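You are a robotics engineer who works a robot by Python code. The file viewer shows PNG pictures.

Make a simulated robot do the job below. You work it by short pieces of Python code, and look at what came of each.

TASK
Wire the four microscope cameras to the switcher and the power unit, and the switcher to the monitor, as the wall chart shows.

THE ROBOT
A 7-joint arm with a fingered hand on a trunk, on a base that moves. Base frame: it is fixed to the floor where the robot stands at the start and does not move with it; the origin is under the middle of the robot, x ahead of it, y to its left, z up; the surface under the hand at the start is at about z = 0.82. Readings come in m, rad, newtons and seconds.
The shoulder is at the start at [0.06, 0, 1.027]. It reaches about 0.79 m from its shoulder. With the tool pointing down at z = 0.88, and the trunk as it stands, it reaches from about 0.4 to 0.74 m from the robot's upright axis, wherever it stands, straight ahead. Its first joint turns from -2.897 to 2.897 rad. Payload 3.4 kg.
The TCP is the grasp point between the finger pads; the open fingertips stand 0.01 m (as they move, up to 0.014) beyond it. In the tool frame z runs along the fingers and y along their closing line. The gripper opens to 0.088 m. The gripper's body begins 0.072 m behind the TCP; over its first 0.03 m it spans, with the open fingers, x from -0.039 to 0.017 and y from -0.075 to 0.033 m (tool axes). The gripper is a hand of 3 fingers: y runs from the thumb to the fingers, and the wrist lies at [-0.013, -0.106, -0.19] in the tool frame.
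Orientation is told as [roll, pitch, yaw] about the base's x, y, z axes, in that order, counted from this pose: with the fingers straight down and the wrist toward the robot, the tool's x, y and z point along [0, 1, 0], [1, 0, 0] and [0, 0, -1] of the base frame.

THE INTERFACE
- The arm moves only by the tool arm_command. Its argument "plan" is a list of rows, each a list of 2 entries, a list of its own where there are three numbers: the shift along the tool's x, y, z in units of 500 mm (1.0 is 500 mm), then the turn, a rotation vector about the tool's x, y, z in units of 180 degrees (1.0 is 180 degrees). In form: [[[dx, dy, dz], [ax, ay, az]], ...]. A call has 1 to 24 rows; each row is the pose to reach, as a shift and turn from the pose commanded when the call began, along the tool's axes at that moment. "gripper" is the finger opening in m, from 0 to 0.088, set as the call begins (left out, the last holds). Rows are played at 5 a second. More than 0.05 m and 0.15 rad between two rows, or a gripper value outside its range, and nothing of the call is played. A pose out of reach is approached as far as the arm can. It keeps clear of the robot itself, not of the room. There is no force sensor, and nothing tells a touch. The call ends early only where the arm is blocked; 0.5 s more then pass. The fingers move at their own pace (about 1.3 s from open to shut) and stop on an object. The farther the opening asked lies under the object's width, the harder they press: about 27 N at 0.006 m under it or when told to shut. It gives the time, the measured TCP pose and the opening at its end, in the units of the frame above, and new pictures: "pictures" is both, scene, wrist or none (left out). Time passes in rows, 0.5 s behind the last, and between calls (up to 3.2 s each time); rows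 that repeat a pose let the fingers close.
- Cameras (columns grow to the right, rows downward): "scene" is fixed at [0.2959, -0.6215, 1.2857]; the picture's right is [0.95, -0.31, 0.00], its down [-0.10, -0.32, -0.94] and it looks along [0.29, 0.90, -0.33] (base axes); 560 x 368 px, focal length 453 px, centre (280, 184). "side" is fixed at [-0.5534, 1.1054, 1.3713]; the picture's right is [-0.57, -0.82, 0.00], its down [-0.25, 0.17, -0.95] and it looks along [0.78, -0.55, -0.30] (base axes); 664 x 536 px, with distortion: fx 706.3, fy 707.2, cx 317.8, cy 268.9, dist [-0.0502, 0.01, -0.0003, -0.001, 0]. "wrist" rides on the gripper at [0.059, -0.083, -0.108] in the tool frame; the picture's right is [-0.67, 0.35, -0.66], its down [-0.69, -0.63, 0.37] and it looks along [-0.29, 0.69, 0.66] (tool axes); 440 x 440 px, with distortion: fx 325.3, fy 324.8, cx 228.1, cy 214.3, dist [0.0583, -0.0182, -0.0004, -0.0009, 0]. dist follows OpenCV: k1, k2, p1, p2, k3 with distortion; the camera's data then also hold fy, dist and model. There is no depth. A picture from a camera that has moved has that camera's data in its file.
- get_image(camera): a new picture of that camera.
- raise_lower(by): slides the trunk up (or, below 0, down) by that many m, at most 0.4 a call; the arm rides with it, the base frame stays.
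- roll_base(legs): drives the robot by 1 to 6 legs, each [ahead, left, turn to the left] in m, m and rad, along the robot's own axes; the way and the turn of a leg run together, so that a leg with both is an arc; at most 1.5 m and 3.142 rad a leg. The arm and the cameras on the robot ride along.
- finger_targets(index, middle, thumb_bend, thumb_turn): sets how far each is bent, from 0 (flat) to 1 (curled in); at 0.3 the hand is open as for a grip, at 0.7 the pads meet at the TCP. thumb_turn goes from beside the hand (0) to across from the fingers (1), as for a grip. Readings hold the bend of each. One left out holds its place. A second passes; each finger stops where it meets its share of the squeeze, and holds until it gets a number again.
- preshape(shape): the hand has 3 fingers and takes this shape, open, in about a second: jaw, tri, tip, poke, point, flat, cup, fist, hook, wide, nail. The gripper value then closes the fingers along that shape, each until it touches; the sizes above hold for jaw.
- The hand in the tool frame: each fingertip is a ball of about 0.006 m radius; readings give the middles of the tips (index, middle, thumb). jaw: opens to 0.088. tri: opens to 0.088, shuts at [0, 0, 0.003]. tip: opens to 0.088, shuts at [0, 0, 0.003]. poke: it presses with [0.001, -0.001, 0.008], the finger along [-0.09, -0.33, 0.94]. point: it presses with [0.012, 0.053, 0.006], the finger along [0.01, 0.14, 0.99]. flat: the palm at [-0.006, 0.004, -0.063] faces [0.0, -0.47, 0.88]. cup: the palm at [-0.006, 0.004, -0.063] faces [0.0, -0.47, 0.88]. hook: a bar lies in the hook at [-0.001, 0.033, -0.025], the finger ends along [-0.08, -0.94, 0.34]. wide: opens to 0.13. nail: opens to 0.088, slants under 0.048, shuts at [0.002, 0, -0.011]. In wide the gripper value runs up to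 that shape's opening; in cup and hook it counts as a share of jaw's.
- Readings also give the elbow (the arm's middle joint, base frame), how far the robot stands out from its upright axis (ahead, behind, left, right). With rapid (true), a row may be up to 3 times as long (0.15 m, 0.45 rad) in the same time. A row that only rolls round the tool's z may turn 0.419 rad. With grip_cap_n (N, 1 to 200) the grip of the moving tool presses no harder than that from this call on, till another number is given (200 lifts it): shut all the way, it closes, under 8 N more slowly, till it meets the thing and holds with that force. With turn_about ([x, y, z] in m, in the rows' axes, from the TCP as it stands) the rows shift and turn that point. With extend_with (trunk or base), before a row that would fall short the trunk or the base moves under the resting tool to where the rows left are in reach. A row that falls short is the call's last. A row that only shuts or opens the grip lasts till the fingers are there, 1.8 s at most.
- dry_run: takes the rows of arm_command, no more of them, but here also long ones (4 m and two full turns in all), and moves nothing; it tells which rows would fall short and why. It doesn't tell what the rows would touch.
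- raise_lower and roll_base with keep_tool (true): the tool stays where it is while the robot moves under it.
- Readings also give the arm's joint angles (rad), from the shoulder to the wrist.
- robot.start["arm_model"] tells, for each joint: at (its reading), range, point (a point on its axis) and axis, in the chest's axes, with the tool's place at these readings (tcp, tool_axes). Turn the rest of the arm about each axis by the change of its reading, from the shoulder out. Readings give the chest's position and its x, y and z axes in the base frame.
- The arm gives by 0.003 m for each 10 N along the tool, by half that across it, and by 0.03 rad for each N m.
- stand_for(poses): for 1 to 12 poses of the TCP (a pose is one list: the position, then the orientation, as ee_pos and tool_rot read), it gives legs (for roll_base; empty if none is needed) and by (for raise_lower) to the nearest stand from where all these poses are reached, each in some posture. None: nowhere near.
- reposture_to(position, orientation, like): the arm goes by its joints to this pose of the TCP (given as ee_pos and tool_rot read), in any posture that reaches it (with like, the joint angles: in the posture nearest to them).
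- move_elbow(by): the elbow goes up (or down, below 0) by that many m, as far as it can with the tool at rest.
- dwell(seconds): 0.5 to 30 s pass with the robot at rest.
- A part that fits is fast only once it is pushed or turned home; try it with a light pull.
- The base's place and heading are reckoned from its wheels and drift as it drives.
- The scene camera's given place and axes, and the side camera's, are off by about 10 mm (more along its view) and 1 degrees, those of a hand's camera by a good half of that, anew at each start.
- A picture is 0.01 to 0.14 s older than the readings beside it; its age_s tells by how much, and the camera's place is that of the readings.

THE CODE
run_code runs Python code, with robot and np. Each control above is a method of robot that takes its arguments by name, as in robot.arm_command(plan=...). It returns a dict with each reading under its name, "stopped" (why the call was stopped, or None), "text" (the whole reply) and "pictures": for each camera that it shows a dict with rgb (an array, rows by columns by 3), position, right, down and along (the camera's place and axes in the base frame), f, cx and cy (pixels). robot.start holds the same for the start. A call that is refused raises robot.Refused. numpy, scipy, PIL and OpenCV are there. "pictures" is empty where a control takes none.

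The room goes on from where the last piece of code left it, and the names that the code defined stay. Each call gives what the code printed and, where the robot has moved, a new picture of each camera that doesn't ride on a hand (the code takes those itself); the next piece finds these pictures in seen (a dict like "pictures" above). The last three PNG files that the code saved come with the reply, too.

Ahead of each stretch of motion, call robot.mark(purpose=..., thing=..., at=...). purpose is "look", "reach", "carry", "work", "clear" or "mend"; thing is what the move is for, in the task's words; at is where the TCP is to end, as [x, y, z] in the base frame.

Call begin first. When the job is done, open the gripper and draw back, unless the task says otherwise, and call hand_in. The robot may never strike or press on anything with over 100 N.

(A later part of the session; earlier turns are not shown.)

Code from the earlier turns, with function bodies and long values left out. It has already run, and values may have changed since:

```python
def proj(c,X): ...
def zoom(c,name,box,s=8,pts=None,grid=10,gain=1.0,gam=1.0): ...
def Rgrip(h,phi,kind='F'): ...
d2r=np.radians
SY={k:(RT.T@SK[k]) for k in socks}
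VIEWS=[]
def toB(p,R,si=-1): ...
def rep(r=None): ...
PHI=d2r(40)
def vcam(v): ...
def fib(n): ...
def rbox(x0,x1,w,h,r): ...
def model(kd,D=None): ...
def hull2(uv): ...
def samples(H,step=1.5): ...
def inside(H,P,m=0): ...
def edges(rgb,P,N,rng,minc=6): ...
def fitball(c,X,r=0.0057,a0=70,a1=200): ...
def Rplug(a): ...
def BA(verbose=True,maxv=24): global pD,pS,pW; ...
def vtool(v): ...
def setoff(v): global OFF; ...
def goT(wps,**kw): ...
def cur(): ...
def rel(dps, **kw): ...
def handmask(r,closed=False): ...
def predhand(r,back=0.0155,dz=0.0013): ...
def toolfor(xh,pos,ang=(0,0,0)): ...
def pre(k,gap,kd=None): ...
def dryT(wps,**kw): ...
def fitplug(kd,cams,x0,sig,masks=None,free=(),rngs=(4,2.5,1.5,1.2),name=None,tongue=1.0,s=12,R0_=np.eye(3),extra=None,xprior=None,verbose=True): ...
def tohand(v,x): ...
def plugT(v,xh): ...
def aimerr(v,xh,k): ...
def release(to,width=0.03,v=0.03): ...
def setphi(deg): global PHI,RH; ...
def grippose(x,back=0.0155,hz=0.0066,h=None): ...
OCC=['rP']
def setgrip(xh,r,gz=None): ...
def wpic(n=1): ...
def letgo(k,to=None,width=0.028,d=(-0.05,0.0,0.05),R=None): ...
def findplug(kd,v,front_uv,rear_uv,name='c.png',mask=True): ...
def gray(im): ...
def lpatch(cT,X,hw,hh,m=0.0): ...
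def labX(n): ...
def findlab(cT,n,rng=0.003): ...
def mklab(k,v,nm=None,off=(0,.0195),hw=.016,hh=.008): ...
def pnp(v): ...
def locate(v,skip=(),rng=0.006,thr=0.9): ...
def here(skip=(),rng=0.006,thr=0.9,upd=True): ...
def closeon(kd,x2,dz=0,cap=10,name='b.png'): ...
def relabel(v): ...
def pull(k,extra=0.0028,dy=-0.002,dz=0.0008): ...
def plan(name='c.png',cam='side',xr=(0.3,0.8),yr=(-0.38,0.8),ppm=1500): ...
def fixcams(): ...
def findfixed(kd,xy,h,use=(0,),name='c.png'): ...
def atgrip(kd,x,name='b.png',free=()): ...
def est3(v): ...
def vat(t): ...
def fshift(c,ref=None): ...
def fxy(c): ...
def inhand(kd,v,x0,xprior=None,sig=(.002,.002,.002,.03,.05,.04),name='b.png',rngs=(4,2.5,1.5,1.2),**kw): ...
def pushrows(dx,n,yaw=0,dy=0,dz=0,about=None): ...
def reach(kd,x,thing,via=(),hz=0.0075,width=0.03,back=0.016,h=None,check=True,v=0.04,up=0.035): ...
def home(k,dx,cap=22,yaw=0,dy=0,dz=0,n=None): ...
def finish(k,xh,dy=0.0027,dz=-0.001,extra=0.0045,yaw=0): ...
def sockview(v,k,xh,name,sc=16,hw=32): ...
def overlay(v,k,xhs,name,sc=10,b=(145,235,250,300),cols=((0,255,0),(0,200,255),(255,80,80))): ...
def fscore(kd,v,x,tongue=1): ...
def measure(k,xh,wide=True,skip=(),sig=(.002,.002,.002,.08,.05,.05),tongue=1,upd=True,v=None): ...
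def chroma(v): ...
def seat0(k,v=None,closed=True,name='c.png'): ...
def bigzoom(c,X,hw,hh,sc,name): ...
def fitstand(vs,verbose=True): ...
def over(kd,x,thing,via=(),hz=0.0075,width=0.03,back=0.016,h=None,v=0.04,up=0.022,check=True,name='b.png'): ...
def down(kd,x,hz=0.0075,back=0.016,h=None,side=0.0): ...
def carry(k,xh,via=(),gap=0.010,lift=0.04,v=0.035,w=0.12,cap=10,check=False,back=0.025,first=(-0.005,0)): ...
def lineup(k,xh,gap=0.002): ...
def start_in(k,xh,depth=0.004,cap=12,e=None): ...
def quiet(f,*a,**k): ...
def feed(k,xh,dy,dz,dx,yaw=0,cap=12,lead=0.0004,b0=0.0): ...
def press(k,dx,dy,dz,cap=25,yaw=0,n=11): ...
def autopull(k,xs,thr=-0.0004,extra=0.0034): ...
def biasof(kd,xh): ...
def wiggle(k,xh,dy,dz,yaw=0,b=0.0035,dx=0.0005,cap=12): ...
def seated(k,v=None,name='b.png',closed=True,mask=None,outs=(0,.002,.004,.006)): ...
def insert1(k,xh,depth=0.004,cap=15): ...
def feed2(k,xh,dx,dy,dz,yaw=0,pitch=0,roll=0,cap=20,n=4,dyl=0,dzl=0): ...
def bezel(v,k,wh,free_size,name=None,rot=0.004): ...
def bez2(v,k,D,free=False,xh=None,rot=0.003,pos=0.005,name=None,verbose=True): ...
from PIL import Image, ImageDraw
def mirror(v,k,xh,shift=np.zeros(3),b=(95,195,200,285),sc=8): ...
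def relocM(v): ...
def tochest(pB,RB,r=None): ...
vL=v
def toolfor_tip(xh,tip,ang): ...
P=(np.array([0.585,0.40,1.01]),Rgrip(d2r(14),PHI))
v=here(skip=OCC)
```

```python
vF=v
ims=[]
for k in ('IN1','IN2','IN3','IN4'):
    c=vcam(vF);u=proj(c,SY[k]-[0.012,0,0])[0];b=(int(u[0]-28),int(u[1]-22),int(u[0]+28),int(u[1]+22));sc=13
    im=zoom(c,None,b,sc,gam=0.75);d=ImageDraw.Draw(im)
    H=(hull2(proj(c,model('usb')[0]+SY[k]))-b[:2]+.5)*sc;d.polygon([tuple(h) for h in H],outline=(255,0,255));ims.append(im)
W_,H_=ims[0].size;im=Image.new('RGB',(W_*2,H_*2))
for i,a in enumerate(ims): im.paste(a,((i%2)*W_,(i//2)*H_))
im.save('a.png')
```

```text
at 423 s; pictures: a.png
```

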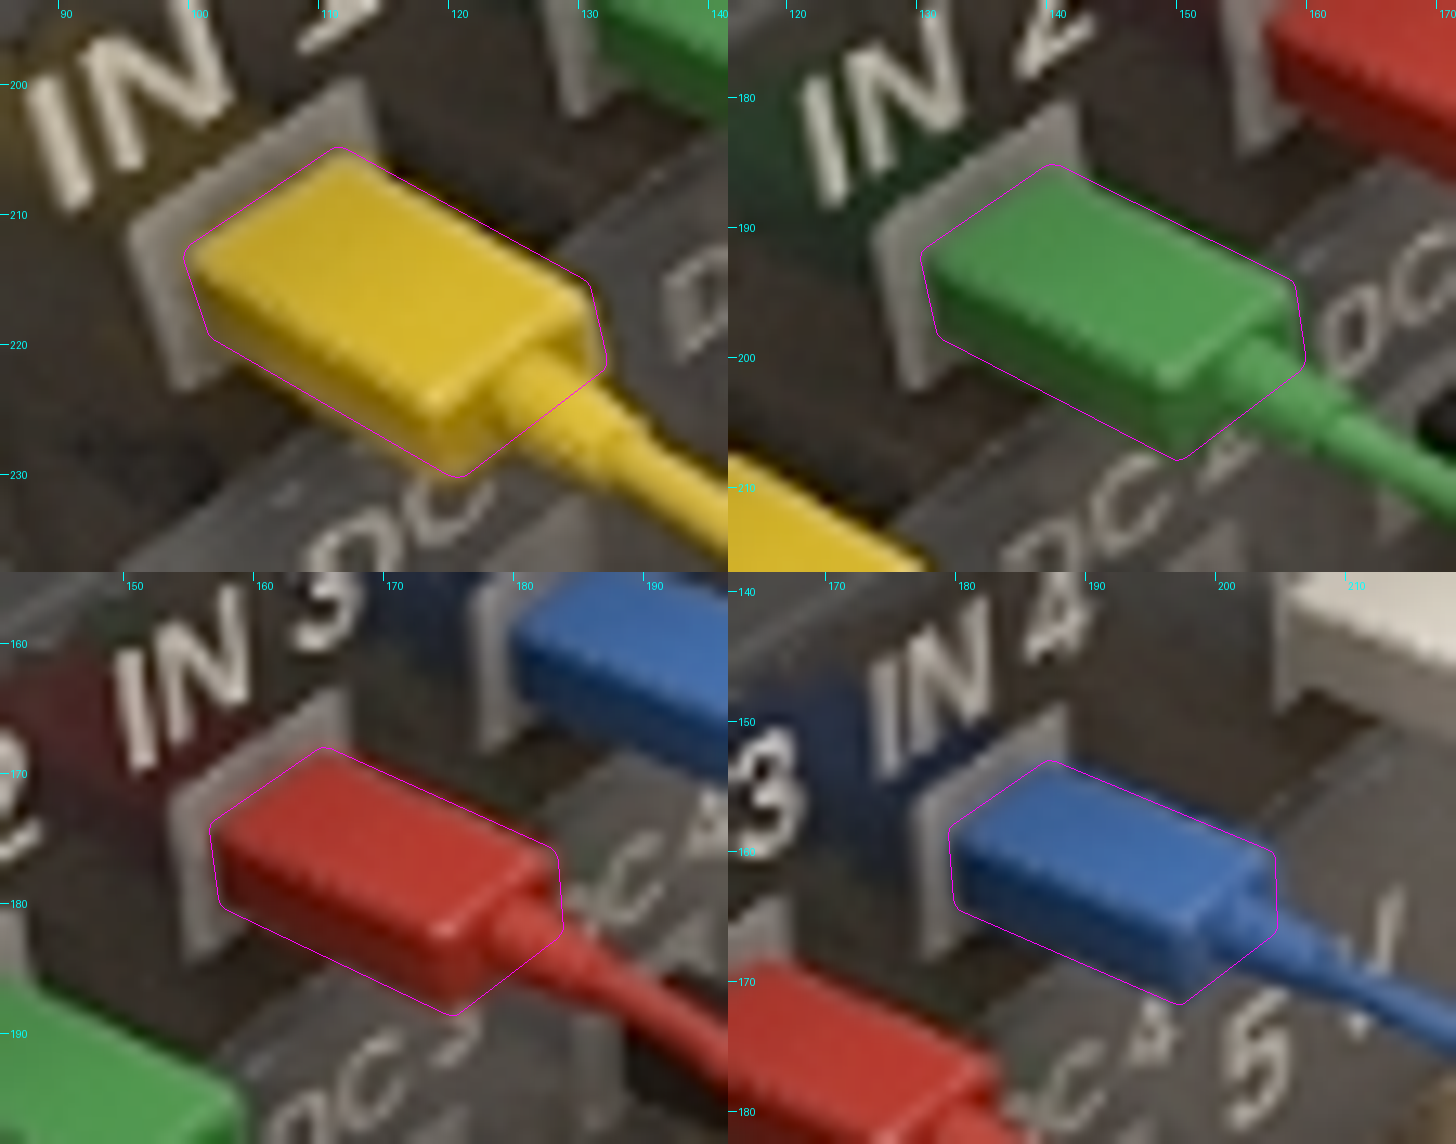

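```python
for vv,cl in ((vF,False),(VIEWS[-2],False),(vL,True)):
    w=chroma(vv);print('view',vtool(vv)[0].round(3))
    for k in ('IN1','IN2','IN3','IN4'): seat0(k,w,closed=cl,name=None)
cs_=robot.get_image(camera='scene')['pictures']['scene'];zoom(cs_,'a.png',(170,10,560,350),3.5,grid=1000)
cd_=robot.get_image(camera='side')['pictures']['side'];zoom(cd_,'b.png',(50,220,430,400),4,grid=1000)
```

```text
view [0.584 0.4   1.011]
 seat0 IN1 [ 0.16 -0.55  0.48] [ 0.5 -0.5  0.9]
 seat0 IN2 [-0.61 -0.19  0.29] [ 0.2  0.9 -1.4]
 seat0 IN3 [-0.31 -0.18  0.25] [-0.3  1.4 -3.2]
 seat0 IN4 [-0.62 -0.23  0.27] [-0.2  1.9 -4.4]
view [0.679 0.631 0.945]
 seat0 IN1 [-0.06 -0.2   0.56] [-0.3  0.2 -8.3]
 seat0 IN2 [-0.5  -0.24  0.53] [-0.3 -0.1  0.3]
 seat0 IN3 [-0.29 -0.23  0.68] [-0.7  1.1 -5.3]
 seat0 IN4 [-0.46 -0.15  0.41] [ 0.5  1.6 -1.4]
view [0.593 0.602 0.957]
 seat0 IN1 [-0.02 -0.33  0.66] [ 0.1  0.3 -3. ]
 seat0 IN2 [-0.71 -0.11  0.29] [-0.5  0.6 -4.8]
 seat0 IN3 [-0.47 -0.12  0.36] [-0.2  1.6 -5.8]
 seat0 IN4 [-0.68 -0.22  0.49] [-0.6  0.9 -4.4]
at 423 s; pictures: a.png, b.png
```

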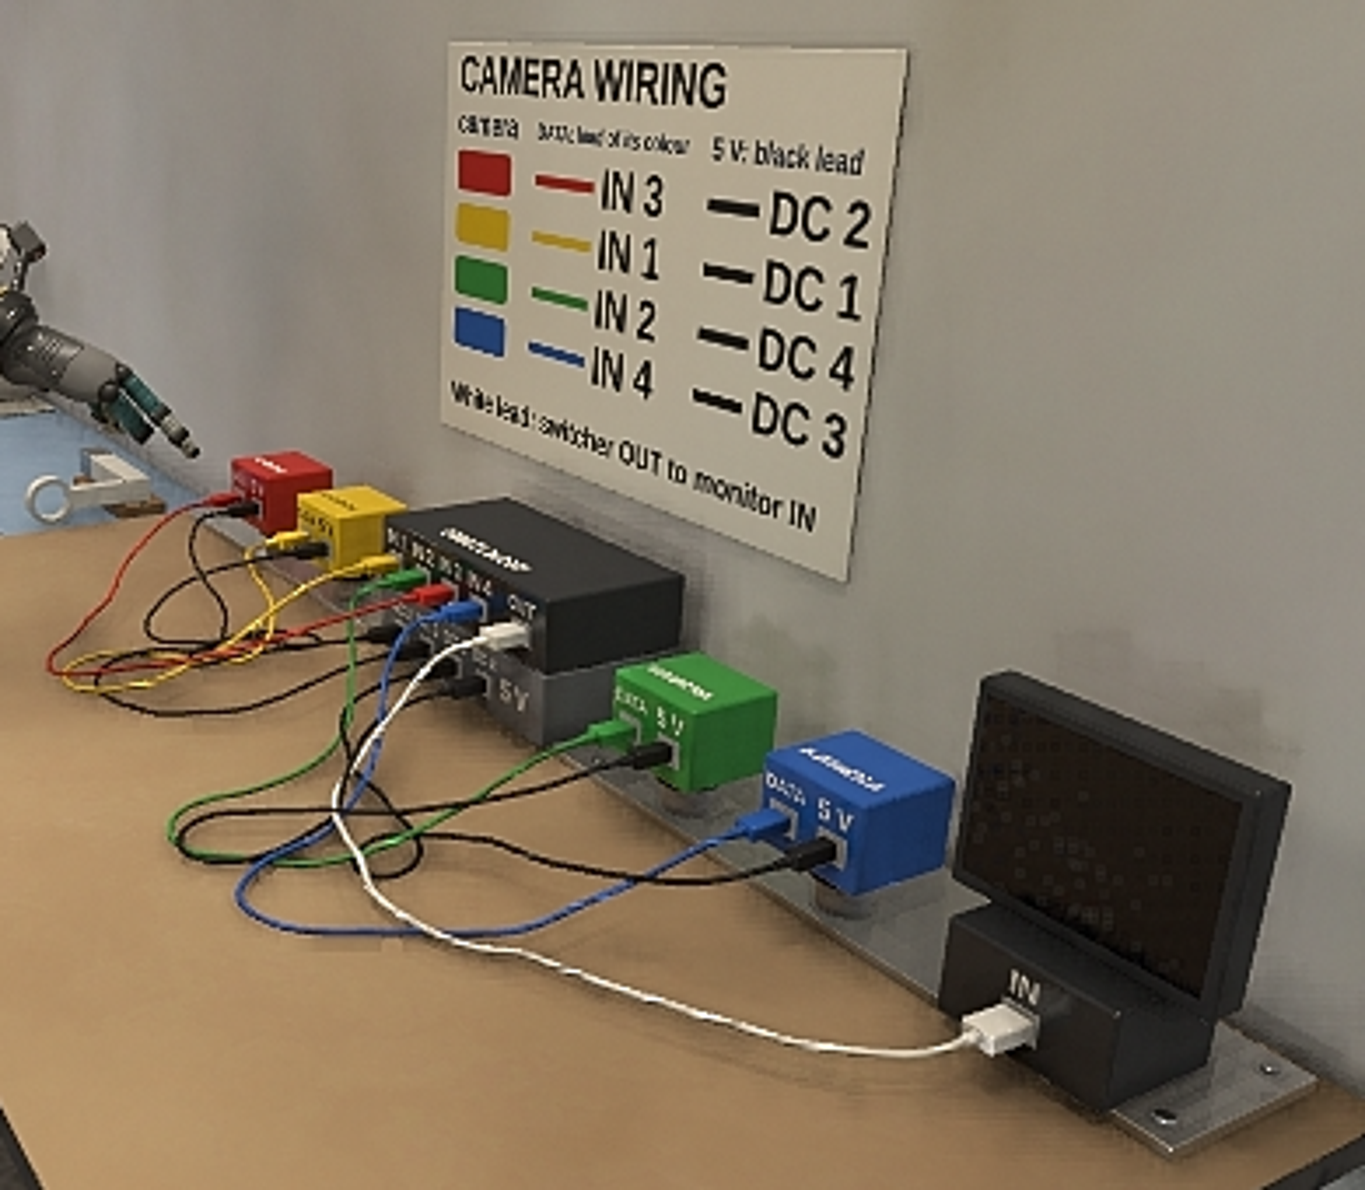

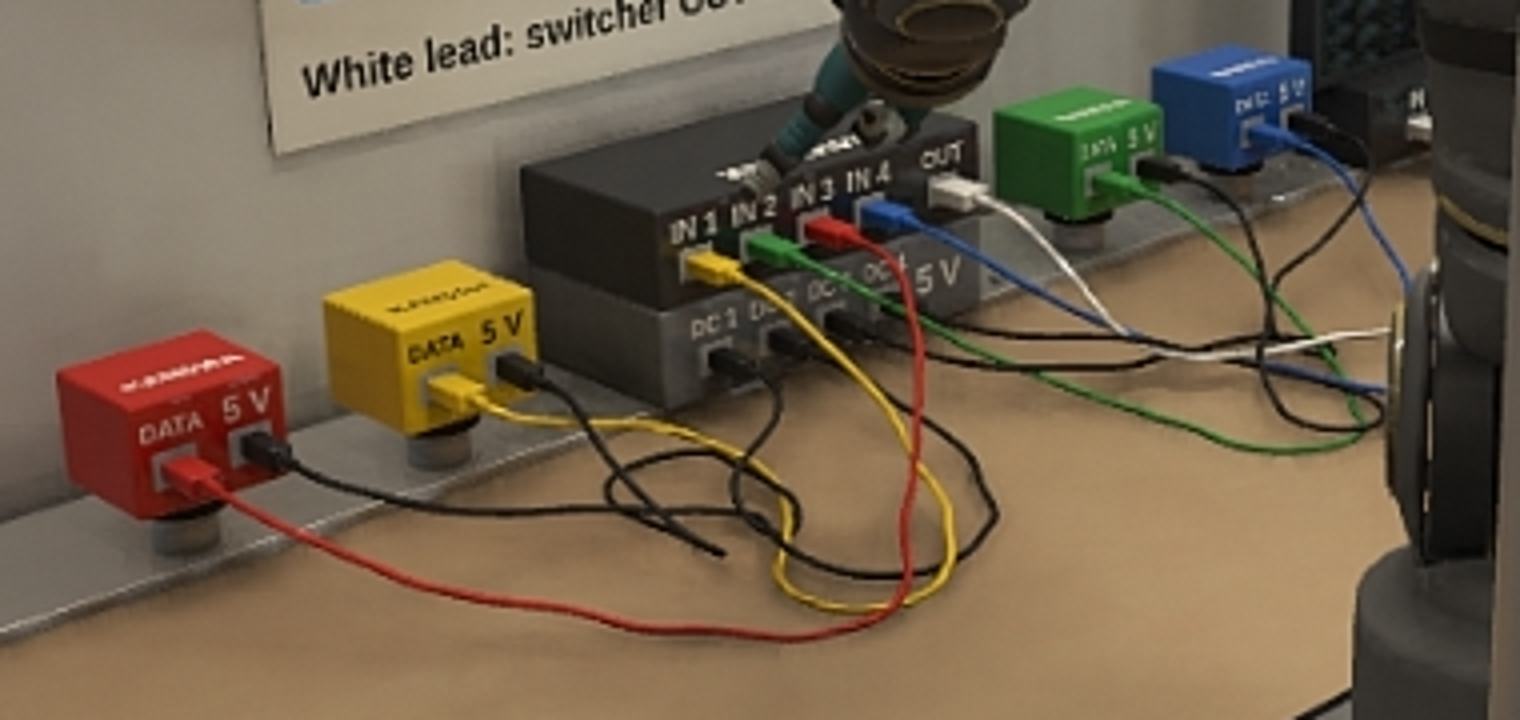

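Request:
hand_in()

```text
Handed in.
```

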